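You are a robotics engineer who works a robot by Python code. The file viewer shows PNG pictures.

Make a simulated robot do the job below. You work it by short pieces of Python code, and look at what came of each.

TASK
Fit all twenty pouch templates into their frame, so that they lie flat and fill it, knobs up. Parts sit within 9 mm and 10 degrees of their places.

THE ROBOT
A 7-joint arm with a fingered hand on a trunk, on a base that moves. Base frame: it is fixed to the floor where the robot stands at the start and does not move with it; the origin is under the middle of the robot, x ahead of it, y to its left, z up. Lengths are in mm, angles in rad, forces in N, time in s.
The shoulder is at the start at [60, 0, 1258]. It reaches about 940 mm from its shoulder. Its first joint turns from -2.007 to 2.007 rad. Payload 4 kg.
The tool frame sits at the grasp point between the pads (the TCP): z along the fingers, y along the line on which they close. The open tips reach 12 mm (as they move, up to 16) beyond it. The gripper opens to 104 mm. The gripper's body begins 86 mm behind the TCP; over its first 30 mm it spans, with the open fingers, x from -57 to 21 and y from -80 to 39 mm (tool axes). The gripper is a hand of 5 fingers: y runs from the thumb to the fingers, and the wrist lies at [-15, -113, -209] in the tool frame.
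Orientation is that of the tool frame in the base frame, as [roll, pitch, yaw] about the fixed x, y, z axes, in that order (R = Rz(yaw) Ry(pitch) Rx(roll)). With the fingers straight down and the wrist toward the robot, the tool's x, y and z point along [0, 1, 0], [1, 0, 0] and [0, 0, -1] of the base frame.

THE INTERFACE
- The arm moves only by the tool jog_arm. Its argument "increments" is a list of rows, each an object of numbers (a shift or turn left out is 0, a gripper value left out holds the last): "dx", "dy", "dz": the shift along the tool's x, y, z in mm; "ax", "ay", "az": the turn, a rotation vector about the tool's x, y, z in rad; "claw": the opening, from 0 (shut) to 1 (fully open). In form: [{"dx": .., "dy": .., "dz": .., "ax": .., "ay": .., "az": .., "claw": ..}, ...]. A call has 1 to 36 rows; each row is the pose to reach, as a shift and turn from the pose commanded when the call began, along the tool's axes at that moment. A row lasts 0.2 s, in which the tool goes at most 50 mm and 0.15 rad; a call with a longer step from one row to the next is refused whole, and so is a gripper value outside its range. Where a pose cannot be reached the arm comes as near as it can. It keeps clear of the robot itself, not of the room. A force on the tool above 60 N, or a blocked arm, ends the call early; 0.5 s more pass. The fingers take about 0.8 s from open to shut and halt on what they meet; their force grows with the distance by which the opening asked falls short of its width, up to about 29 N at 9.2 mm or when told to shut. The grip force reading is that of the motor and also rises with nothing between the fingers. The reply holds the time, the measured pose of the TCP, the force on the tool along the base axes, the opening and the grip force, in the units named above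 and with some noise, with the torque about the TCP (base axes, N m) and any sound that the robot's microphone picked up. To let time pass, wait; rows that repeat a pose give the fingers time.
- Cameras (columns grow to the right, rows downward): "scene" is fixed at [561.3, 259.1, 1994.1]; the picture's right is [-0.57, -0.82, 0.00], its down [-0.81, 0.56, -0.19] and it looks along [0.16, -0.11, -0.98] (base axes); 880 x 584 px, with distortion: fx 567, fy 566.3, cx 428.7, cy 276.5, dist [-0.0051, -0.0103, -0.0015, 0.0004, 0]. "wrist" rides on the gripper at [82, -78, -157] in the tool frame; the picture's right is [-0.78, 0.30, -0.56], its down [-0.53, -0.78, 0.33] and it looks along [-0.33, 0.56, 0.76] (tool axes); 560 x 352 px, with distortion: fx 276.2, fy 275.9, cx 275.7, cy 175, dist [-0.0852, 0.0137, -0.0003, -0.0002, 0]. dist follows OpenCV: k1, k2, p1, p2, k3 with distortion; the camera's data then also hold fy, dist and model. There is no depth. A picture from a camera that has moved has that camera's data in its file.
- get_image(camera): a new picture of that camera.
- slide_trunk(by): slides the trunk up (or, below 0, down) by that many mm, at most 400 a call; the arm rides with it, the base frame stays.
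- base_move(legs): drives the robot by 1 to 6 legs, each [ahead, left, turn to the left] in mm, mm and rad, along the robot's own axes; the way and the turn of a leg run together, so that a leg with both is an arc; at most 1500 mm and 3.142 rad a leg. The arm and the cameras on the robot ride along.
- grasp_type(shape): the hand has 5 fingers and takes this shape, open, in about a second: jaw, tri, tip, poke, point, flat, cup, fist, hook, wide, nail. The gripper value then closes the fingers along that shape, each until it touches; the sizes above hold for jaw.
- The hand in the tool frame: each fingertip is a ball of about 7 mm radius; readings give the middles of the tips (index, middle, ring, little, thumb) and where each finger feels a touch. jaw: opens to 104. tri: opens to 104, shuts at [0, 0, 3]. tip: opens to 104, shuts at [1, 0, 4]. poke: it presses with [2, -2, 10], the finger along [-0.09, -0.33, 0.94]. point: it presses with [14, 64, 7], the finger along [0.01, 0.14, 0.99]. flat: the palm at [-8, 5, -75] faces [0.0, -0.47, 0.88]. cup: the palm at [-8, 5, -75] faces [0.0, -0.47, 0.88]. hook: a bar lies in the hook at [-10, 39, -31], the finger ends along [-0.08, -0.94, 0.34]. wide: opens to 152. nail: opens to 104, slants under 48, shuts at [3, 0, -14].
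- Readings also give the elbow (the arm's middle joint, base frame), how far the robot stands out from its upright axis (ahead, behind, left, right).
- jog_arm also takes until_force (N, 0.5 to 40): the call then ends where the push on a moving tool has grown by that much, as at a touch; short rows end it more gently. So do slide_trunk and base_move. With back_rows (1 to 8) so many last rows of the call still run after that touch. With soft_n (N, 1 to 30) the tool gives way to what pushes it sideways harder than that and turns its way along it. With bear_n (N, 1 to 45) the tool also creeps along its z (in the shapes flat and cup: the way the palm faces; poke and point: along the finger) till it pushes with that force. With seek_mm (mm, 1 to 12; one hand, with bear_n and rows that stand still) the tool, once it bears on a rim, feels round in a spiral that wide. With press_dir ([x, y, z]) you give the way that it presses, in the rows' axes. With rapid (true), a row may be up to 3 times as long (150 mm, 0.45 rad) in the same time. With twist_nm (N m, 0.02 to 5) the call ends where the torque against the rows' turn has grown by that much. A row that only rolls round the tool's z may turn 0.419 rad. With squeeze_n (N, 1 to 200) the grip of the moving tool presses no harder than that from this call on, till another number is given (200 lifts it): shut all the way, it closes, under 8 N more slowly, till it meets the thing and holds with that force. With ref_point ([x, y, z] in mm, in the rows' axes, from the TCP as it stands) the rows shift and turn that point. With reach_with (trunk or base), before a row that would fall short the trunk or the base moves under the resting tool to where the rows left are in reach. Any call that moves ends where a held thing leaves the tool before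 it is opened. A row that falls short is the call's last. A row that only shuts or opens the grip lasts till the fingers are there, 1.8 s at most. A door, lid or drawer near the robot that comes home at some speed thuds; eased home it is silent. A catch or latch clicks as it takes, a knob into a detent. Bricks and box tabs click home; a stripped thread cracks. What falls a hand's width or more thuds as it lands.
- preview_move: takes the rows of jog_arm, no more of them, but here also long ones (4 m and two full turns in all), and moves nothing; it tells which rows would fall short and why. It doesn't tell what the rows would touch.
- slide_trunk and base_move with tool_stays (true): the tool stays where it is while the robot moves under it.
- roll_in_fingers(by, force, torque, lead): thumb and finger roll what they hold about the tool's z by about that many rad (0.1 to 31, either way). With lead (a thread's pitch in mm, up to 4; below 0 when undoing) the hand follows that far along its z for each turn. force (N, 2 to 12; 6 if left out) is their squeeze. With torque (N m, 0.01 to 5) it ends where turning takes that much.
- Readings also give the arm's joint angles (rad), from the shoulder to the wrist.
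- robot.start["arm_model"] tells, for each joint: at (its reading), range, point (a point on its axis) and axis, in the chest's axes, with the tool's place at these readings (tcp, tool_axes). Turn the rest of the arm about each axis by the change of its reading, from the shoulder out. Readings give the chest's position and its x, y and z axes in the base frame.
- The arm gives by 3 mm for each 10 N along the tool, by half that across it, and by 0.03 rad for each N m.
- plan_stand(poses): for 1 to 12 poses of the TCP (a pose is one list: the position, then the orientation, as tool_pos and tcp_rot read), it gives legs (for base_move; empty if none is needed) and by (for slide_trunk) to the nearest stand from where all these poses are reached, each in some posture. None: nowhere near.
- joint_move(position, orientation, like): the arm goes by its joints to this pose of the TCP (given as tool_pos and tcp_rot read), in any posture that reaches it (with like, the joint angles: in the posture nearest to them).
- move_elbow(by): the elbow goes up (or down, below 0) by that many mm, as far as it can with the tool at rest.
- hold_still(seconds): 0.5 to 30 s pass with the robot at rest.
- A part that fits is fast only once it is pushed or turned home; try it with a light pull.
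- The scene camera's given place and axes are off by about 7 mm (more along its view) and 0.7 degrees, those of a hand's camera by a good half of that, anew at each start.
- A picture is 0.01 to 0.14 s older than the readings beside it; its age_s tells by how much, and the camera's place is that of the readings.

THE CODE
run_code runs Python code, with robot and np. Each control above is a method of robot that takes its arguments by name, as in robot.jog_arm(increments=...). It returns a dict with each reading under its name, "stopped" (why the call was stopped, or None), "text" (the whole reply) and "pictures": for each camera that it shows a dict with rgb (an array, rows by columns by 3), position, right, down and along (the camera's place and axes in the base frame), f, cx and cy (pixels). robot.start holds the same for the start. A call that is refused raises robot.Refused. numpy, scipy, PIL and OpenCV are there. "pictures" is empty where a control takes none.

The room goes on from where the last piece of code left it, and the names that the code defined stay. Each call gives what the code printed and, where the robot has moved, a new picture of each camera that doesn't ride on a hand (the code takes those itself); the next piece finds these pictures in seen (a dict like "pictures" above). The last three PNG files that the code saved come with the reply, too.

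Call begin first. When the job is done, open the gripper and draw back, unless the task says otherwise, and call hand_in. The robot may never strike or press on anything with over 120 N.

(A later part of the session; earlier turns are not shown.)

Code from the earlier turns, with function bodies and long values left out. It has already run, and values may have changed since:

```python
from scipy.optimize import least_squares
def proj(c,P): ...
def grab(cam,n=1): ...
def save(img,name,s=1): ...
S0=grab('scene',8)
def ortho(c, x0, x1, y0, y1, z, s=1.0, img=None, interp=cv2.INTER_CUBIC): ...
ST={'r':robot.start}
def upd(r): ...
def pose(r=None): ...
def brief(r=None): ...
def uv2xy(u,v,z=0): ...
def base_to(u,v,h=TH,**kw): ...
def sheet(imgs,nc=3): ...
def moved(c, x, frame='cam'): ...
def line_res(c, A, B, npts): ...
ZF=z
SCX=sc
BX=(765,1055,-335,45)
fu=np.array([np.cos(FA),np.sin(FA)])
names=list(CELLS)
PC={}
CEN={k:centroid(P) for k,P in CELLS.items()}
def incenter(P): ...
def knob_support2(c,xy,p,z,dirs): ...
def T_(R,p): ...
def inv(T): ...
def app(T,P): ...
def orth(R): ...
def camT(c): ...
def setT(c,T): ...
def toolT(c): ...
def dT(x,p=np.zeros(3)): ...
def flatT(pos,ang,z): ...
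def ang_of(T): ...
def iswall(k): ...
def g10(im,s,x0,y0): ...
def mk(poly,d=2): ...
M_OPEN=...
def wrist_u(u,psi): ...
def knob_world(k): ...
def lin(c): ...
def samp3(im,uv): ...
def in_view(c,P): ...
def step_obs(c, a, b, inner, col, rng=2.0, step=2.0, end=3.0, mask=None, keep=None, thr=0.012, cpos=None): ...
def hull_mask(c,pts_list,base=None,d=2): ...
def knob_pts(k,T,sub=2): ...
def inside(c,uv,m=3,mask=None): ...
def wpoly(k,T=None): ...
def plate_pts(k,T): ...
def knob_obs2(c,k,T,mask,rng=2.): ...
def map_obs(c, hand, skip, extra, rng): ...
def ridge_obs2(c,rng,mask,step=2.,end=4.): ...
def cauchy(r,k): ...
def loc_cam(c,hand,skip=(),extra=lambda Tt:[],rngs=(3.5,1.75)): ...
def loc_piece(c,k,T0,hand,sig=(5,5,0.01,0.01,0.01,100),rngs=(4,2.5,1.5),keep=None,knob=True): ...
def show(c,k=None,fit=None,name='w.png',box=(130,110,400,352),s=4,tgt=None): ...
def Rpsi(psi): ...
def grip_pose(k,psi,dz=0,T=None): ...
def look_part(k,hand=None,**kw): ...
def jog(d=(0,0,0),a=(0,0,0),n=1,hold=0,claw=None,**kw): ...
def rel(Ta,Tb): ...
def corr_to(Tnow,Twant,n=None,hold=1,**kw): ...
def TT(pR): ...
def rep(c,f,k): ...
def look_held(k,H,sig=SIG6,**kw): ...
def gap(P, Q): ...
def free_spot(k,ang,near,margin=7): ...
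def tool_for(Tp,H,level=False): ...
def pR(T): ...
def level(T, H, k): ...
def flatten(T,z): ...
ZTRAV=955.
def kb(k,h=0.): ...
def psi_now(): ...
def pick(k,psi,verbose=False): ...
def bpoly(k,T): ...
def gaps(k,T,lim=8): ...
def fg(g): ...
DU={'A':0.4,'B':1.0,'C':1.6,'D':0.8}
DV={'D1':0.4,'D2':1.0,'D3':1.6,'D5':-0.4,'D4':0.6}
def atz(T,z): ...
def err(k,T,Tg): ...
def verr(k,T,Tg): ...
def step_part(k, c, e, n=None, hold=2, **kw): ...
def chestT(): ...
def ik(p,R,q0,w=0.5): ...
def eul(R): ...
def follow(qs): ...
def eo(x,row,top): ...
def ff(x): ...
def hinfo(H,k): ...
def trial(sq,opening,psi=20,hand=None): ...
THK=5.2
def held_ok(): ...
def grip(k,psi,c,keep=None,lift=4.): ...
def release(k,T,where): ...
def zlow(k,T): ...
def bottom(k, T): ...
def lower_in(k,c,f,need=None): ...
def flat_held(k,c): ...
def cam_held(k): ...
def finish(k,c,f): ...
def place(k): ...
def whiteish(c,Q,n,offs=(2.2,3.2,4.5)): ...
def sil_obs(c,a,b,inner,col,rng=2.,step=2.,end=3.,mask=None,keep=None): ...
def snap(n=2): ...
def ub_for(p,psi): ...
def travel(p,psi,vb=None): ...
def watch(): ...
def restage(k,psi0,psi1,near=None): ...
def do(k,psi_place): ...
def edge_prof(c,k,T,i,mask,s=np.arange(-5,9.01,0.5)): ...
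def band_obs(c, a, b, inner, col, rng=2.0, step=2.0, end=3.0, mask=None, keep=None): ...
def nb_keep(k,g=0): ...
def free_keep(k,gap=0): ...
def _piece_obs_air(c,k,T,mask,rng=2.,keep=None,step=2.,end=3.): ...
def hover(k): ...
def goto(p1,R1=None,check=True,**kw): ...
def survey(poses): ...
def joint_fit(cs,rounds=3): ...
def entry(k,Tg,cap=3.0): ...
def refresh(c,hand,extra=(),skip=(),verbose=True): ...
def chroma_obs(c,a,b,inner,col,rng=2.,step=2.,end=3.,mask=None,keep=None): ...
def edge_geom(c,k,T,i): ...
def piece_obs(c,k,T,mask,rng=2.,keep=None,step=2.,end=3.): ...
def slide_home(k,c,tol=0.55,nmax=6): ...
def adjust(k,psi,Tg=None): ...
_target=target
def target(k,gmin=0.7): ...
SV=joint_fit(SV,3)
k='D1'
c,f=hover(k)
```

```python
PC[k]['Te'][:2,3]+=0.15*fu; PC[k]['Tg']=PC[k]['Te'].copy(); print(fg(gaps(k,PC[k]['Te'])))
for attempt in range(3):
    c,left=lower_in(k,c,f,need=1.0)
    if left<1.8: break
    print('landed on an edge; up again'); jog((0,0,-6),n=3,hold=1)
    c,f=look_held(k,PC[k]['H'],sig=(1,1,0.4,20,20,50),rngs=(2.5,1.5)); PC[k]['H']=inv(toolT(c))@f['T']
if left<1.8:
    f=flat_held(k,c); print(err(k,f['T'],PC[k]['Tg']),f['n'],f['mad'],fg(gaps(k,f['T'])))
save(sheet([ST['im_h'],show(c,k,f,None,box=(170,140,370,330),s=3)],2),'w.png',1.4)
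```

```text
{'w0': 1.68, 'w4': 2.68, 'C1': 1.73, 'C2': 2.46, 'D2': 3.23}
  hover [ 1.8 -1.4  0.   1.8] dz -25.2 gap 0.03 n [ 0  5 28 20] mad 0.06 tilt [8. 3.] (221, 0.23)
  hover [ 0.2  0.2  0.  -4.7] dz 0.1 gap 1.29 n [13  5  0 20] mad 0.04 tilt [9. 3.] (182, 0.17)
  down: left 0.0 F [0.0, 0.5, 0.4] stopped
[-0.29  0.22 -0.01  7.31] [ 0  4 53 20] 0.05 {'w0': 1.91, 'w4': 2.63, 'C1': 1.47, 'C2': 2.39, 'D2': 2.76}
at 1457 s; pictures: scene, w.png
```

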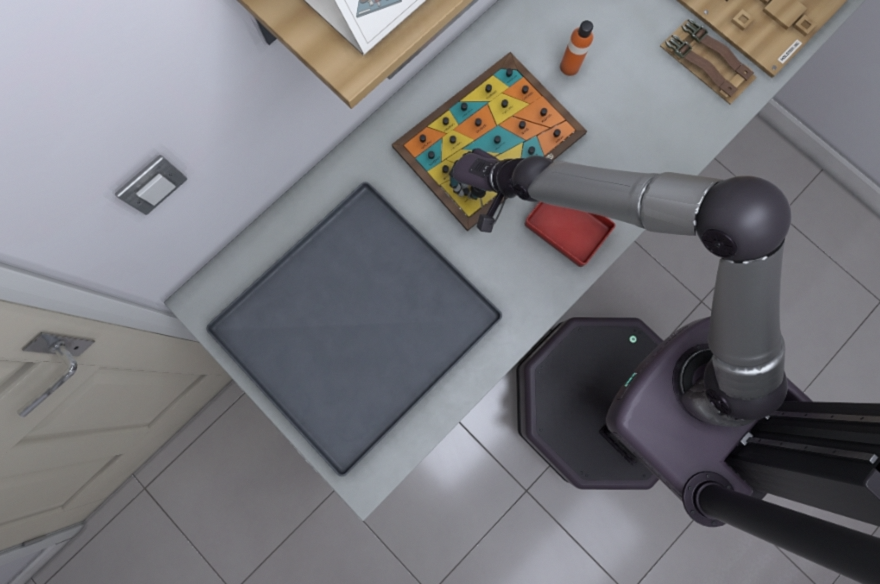

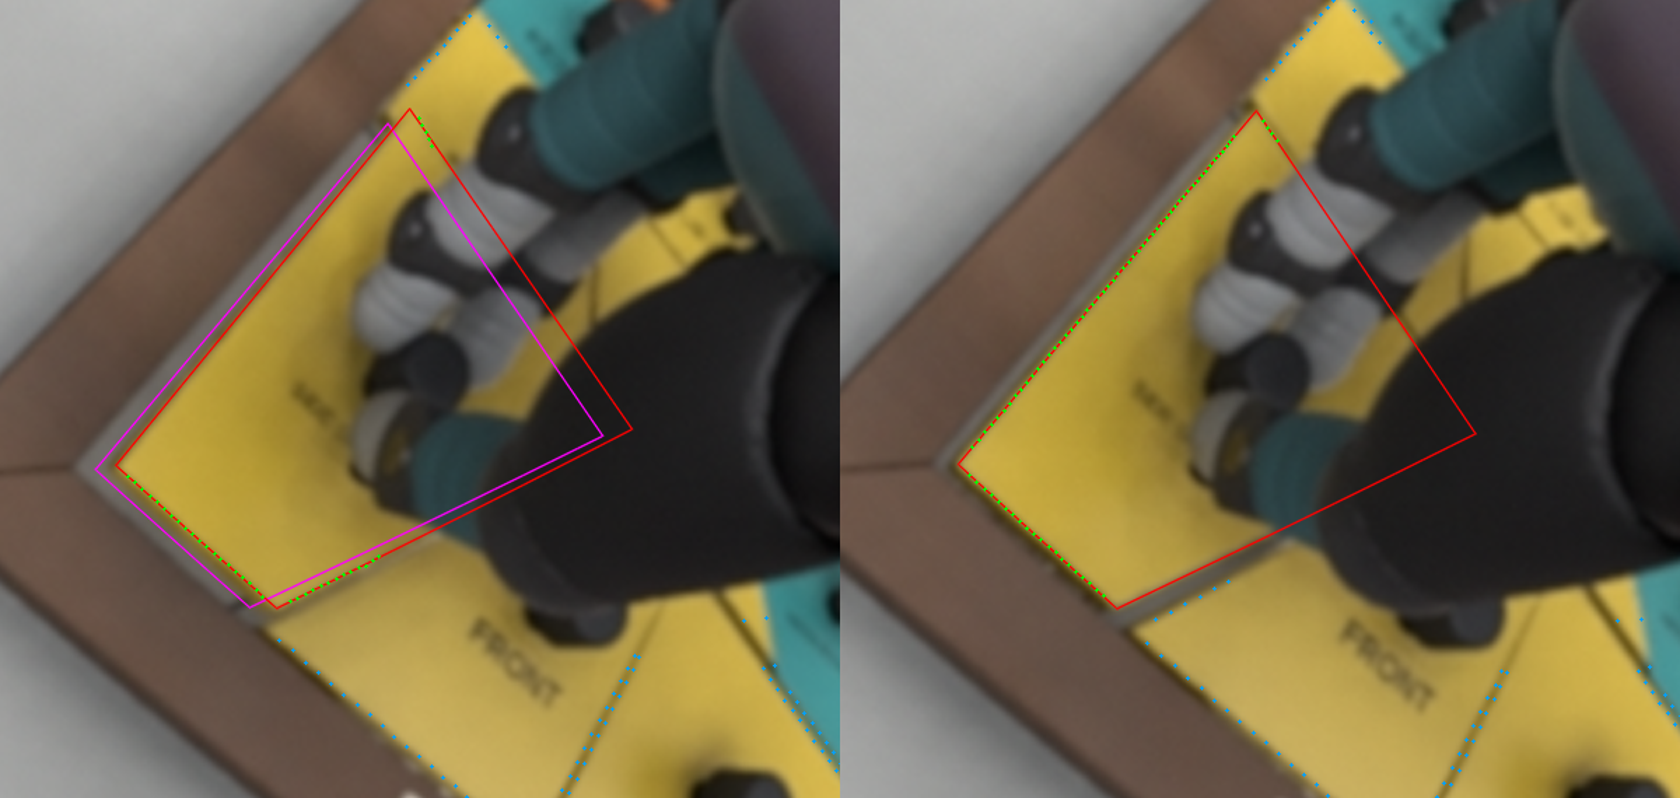

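```python
c,f=finish(k,c,f)
travel(uv2xy(860,-300,ZTRAV),0,vb=-290)
SV=survey([(850,-250,958,10),(820,-240,958,-35),(900,-250,960,55),(940,-280,958,10),(920,-330,958,-35),(950,-360,958,45),(950,-410,958,5),(860,-400,960,-30),(840,-430,965,0),(830,-340,958,20),(870,-350,962,55),(900,-400,960,-50)])
SV=joint_fit(SV,3)
print('free fit: dz (mm), tilt (deg), highest and lowest corner (mm)')
for j in names:
    T0=PC[j]['T']; obs=[]
    for c_ in SV:
        if np.linalg.norm(T0[:3,3]-c_['position'])>360: continue
        o=piece_obs(c_,j,T0,c_['km2'],3.); kn=knob_obs2(c_,j,T0,M_OPEN,3.)
        if o is not None: obs.append((c_,o,kn))
    def ff(x):
        T=dT(x,T0[:3,3])@T0; r=[cauchy(line_res(c_,app(T,o[0]),app(T,o[1]),o[2]),0.5) for c_,o,kn in obs]
        r+=[cauchy((proj(c_,app(T,kn[0]))*kn[1]).sum(1)-kn[2],0.5) for c_,o,kn in obs if kn is not None]
        return np.concatenate(r)
    s=least_squares(ff,np.zeros(6),method='lm'); T=dT(s.x,T0[:3,3])@T0; zc=wpoly(j,T)[:,2]-ZF-THK
    print(j,len(obs),'dz %.2f'%s.x[2],'tilt %.2f'%np.degrees(np.arccos(T[2,2])),'%.2f %.2f'%(zc.max(),zc.min()),'off %.1f mm %.1f deg'%(np.linalg.norm(T[:2,3]-CEN[j]),np.degrees(ang_of(T))))
save(sheet([SV[i]['rgb'][:, :420] for i in(0,2,4,6,8,10)],3),'a.png',1.4)
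```

```text
placed D1 release shift [-0.2  0.1 -0.   1.2] off cell [ 0.78 -1.63] -0.35 deg verr 0.52 {'w0': 1.68, 'w4': 2.6, 'C1': 1.76, 'C2': 2.59, 'D2': 2.78} n [ 0 15 57 20] mad 0.07
0 {'A1': 0.59, 'A2': 0.46, 'A3': 0.95, 'A4': 0.74, 'A5': 0.47, 'B1': 0.9, 'B2': 0.21, 'B3': 0.36, 'B4': 0.16, 'B5': 0.66, 'C1': 0.04, 'C2': 0.11, 'C3': 0.83, 'C4': 0.47, 'C5': 1.16, 'D1': 0.14, 'D2': 0.25, 'D3': 0.09, 'D4': 0.17, 'D5': 0.47}
1 {'A1': 0.04, 'A2': 0.02, 'A3': 0.05, 'A4': 0.05, 'A5': 0.02, 'B1': 0.66, 'B2': 0.05, 'B3': 0.05, 'B4': 0.04, 'B5': 0.06, 'C1': 0.05, 'C2': 0.06, 'C3': 0.72, 'C4': 0.06, 'C5': 0.05, 'D1': 0.05, 'D2': 0.03, 'D3': 0.07, 'D4': 0.06, 'D5': 0.25}
2 {'A1': 0.05, 'A2': 0.03, 'A3': 0.03, 'A4': 0.02, 'A5': 0.03, 'B1': 0.05, 'B2': 0.04, 'B3': 0.04, 'B4': 0.03, 'B5': 0.02, 'C1': 0.04, 'C2': 0.05, 'C3': 0.05, 'C4': 0.05, 'C5': 0.07, 'D1': 0.03, 'D2': 0.03, 'D3': 0.05, 'D4': 0.06, 'D5': 0.16}
[(818, 0.17), (859, 0.17), (818, 0.13), (762, 0.16), (728, 0.2), (1169, 0.16), (776, 0.17), (927, 0.18), (1151, 0.18), (1026, 0.14), (1154, 0.14), (678, 0.17)]
A1 [0.81 0.31] 0.01 deg (759, 0.21) {'w3': 0.45, 'w4': 0.97, 'A2': 1.42, 'B1': 0.94, 'B2': 0.69}
A2 [ 0.32 -0.12] -0.84 deg (821, 0.19) {'w3': 0.4, 'A1': 1.42, 'A3': 1.02, 'B2': 0.17, 'B3': 0.32}
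A3 [1.22 0.05] -0.05 deg (871, 0.25) {'w3': 0.11, 'A2': 1.02, 'A4': 1.56, 'B3': 1.59, 'B4': 1.22}
A4 [ 0.54 -0.93] -0.10 deg (838, 0.16) {'w3': 0.68, 'A3': 1.56, 'A5': 1.14, 'B4': 0.52, 'B5': 0.7}
A5 [ 0.99 -0.48] -0.55 deg (426, 0.22) {'w1': 0.69, 'w2': 0.1, 'w3': 0.05, 'A4': 1.14, 'B5': 1.71}
B1 [ 1.03 -0.01] -0.81 deg (691, 0.26) {'w4': 0.98, 'A1': 0.94, 'B2': 0.93, 'C1': 0.92}
B2 [ 1.71 -0.56] -0.20 deg (1083, 0.12) {'A1': 0.69, 'A2': 0.17, 'B1': 0.93, 'B3': 0.52, 'C1': 1.96, 'C2': 1.23, 'C3': 2.4}
B3 [1.14 0.3 ] -0.16 deg (1316, 0.2) {'A2': 0.32, 'A3': 1.59, 'B2': 0.52, 'B4': 2.17, 'C3': 1.27}
B4 [ 1.44 -0.5 ] -0.16 deg (1000, 0.11) {'A3': 1.22, 'A4': 0.52, 'B3': 2.17, 'B5': 1.1, 'C3': 1.71, 'C4': 1.43, 'C5': 0.95}
B5 [ 0.87 -0.32] -0.67 deg (600, 0.2) {'w1': 0.6, 'A4': 0.7, 'A5': 1.71, 'B4': 1.1, 'C5': 0.16}
C1 [1.43 0.48] -0.23 deg (841, 0.12) {'w4': 0.78, 'B1': 0.92, 'B2': 1.96, 'C2': 1.16, 'D1': 1.64}
C2 [2.   0.65] 0.49 deg (1133, 0.15) {'B2': 1.23, 'C1': 1.16, 'C3': 0.41, 'D1': 2.45, 'D2': 2.21, 'D3': 3.11}
C3 [1.06 0.36] 0.65 deg (1496, 0.23) {'B2': 2.4, 'B3': 1.27, 'B4': 1.71, 'C2': 0.41, 'C4': 1.57, 'D3': 1.03, 'D4': 2.74}
C4 [1.58 0.14] 0.58 deg (952, 0.14) {'B4': 1.43, 'C3': 1.57, 'C5': 2.41, 'D4': 2.43, 'D5': 3.06}
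C5 [ 1.87 -1.28] 0.05 deg (724, 0.18) {'w1': -0.2, 'B4': 0.95, 'B5': 0.16, 'C4': 2.41, 'D5': 3.03}
D1 [ 0.77 -1.71] -0.39 deg (825, 0.1) {'w0': 1.66, 'w4': 2.65, 'C1': 1.64, 'C2': 2.45, 'D2': 2.53}
D2 [ 0.6  -3.64] 0.63 deg (628, 0.12) {'w0': 0.89, 'C2': 2.21, 'D1': 2.53, 'D3': 0.58}
D3 [ 0.46 -3.13] 1.31 deg (861, 0.13) {'w0': 0.32, 'C2': 3.11, 'C3': 1.03, 'D2': 0.58, 'D4': 1.27}
D4 [-0.05 -2.06] 0.77 deg (576, 0.14) {'w0': 0.19, 'C3': 2.74, 'C4': 2.43, 'D3': 1.27, 'D5': 0.9}
D5 [-0.05 -1.35] 0.29 deg (366, 0.15) {'w0': 0.54, 'w1': -0.09, 'C4': 3.06, 'C5': 3.03, 'D4': 0.9}
free fit: dz (mm), tilt (deg), highest and lowest corner (mm)
A1 8 dz -0.07 tilt 1.84 0.51 -0.73 off 0.8 mm -0.0 deg
A2 12 dz -0.22 tilt 1.35 0.32 -0.71 off 0.4 mm -0.8 deg
A3 12 dz -0.07 tilt 2.11 1.30 -1.27 off 1.2 mm -0.4 deg
A4 10 dz -0.26 tilt 1.03 0.45 -0.96 off 1.1 mm 0.1 deg
A5 8 dz -0.14 tilt 3.43 1.31 -1.23 off 0.8 mm -0.3 deg
B1 9 dz -0.04 tilt 3.02 1.24 -1.23 off 1.0 mm 0.1 deg
B2 11 dz 0.03 tilt 0.55 0.35 -0.24 off 1.8 mm -0.3 deg
B3 12 dz -0.26 tilt 1.25 0.47 -0.95 off 1.2 mm -0.3 deg
B4 12 dz 0.07 tilt 0.50 0.30 -0.22 off 1.5 mm -0.2 deg
B5 8 dz -0.07 tilt 1.99 0.99 -1.24 off 1.1 mm -0.9 deg
C1 8 dz -0.05 tilt 0.66 0.43 -0.46 off 1.5 mm -0.3 deg
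C2 10 dz 0.01 tilt 1.07 0.41 -0.49 off 2.1 mm 0.4 deg
C3 12 dz -0.27 tilt 1.76 0.60 -1.33 off 1.2 mm 0.5 deg
C4 12 dz 0.04 tilt 1.26 0.64 -0.46 off 1.6 mm 0.6 deg
C5 9 dz -0.36 tilt 1.66 0.52 -1.54 off 2.3 mm -0.1 deg
D1 6 dz 0.13 tilt 0.38 0.41 -0.21 off 1.9 mm -0.4 deg
D2 6 dz 0.04 tilt 0.51 0.49 -0.31 off 3.7 mm 0.7 deg
D3 9 dz -0.11 tilt 0.47 0.23 -0.33 off 3.2 mm 1.3 deg
D4 7 dz -0.01 tilt 0.77 0.28 -0.39 off 2.0 mm 0.8 deg
D5 5 dz 0.15 tilt 1.64 1.17 -0.66 off 1.3 mm 0.3 deg
at 1496 s; pictures: scene, a.png
```

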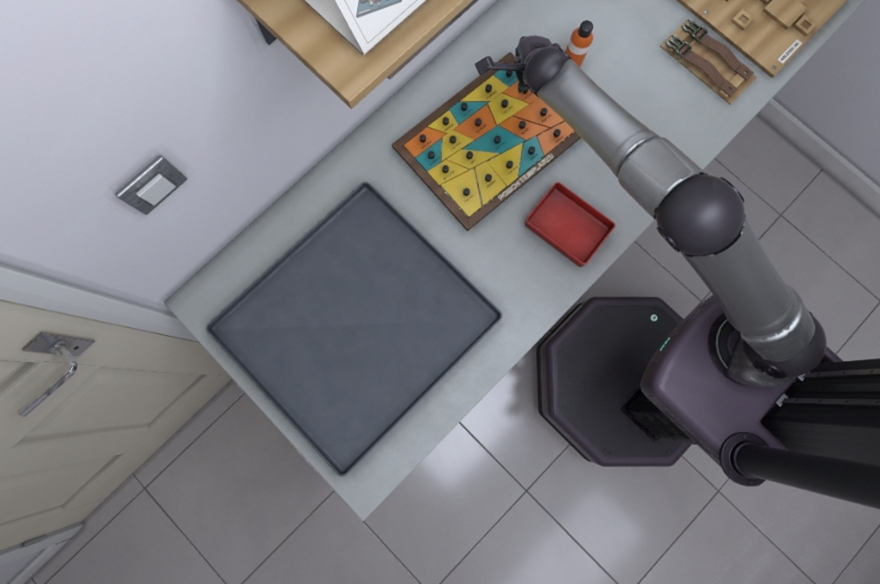

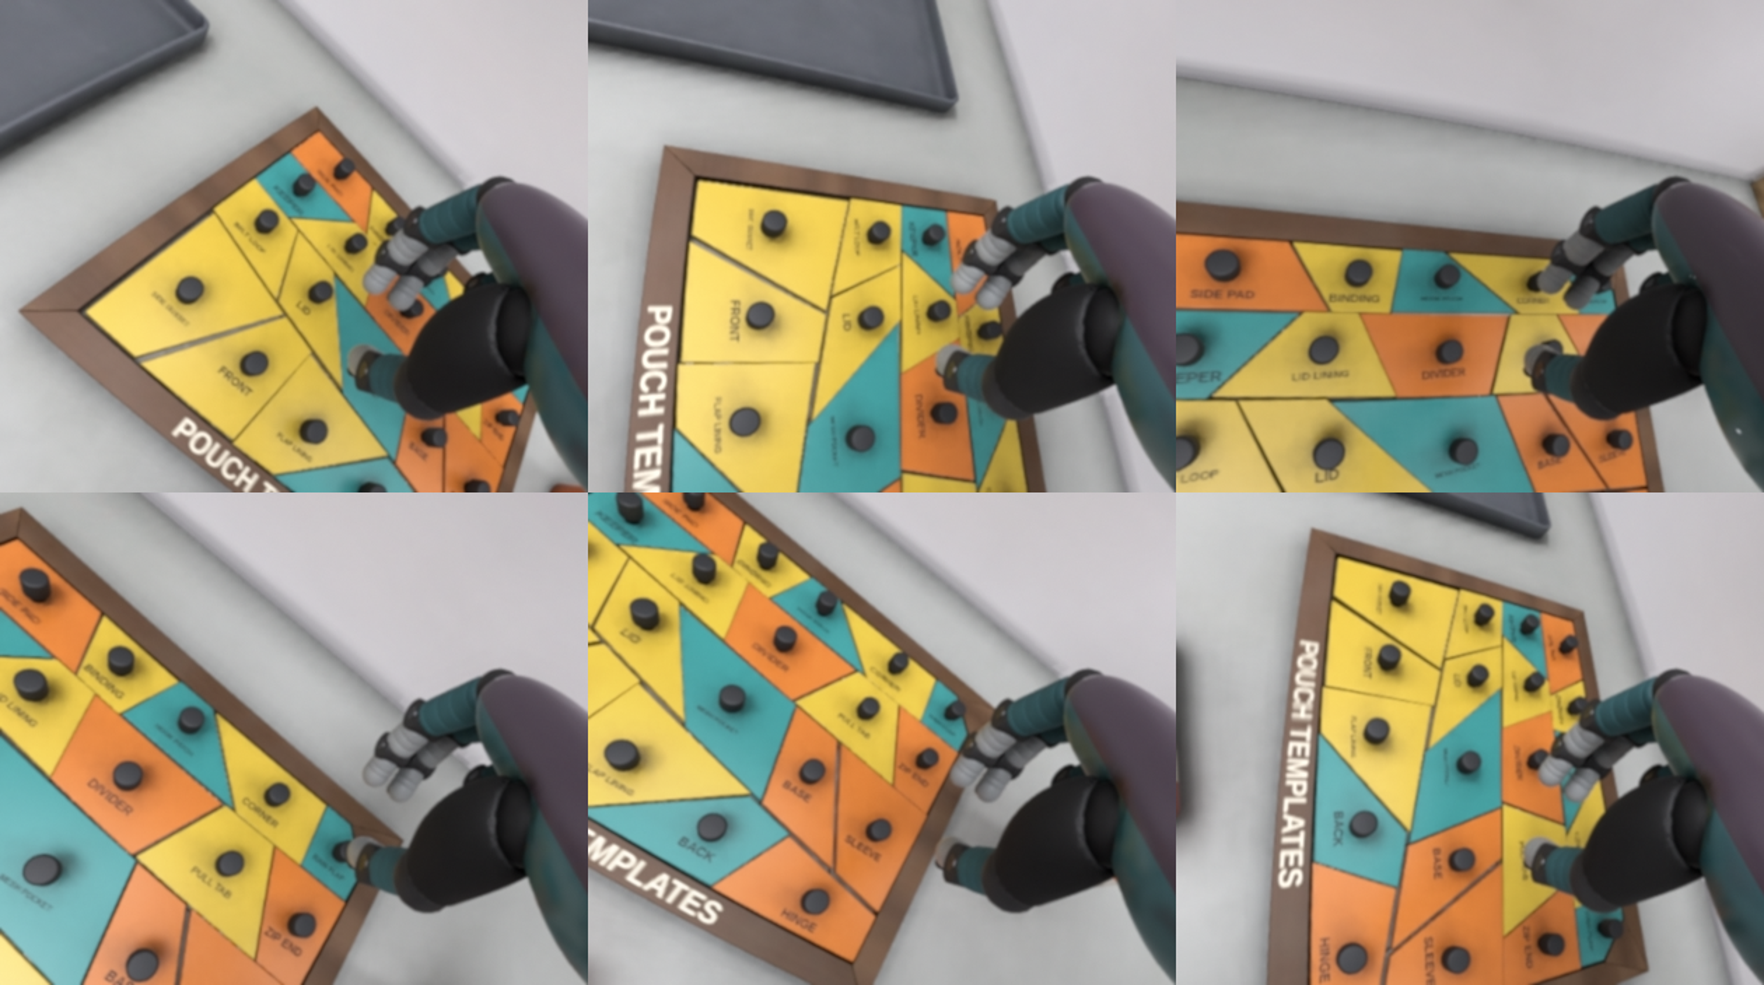

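```python
p=pose()[0]; goto([p[0],p[1]+40,1040],vmax=25); goto(uv2xy(740,-270,1060),Rpsi(0)); watch()
upd(robot.jog_arm(increments=[{'claw':1.0}]*4))
base_to(-60,-290); upd(robot.hold_still(seconds=3)); brief()
S2=grab('scene',5)
save(ortho(moved(S2,SCX),*BX,ZF+THK,3.5),'a.png')
a=S0['rgb'].mean(2); b=S2['rgb'].mean(2); b*=a[300:330,120:180].mean()/b[300:330,120:180].mean()
save(np.stack([a,b,b],-1),'b.png',1.5)
```

```text
t 1511.6 p [ 531.3 -183.1 1061.9] yaw 9.47 zax [   -1.4    -1.2 -1000. ] F [0.0, -0.3, 0.8] w 96.7 ff 0.0 stop None
at 1513 s; pictures: scene, a.png, b.png
```

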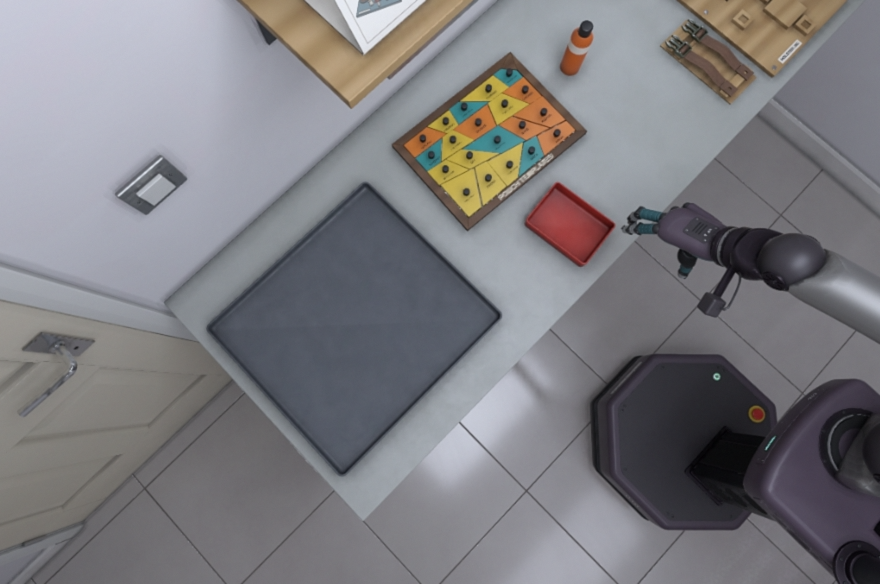

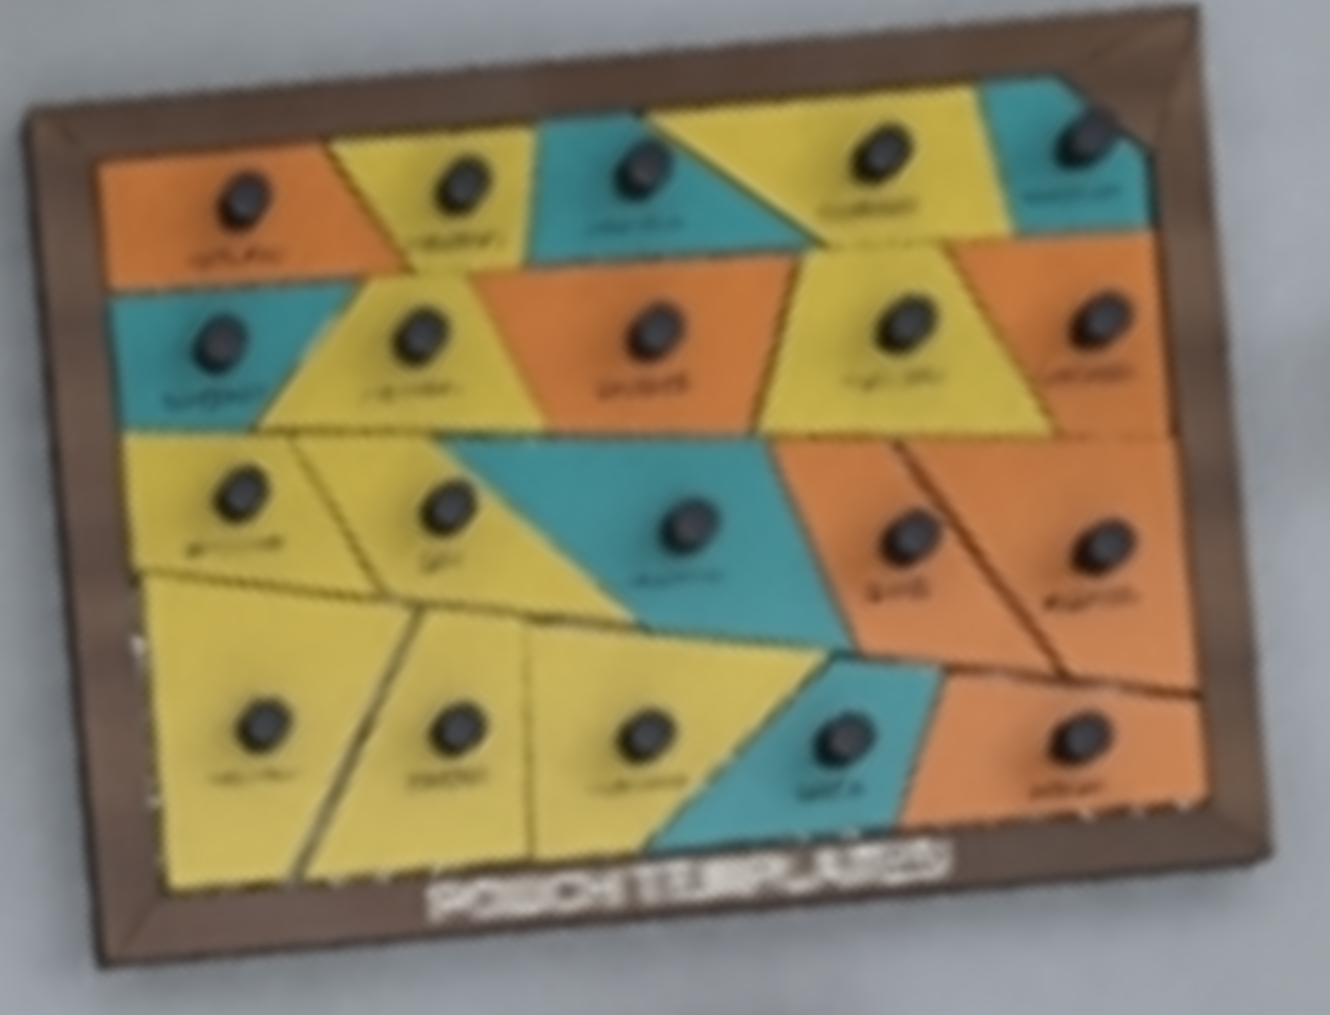

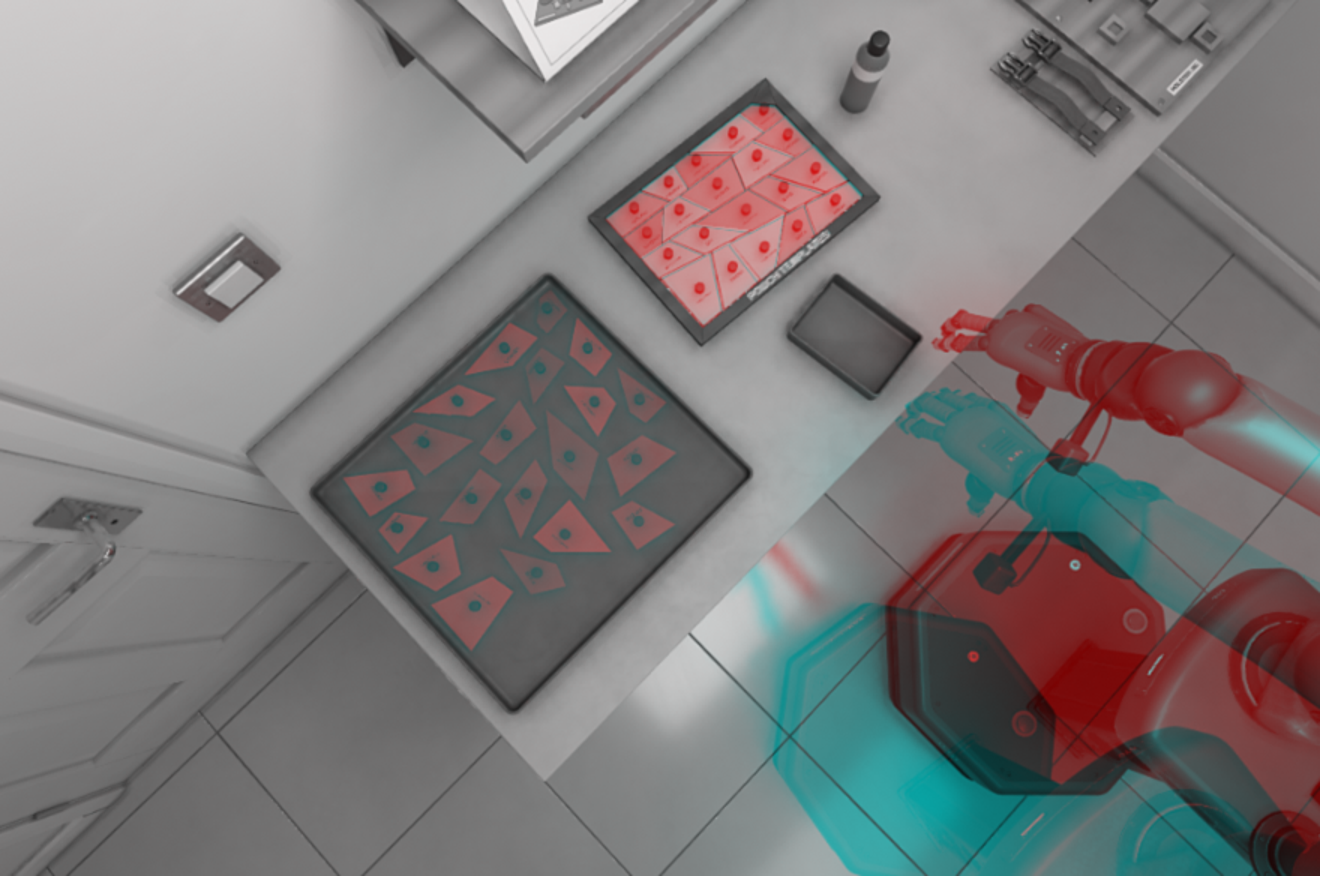

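Request:
hand_in()

```text
Handed in.
```

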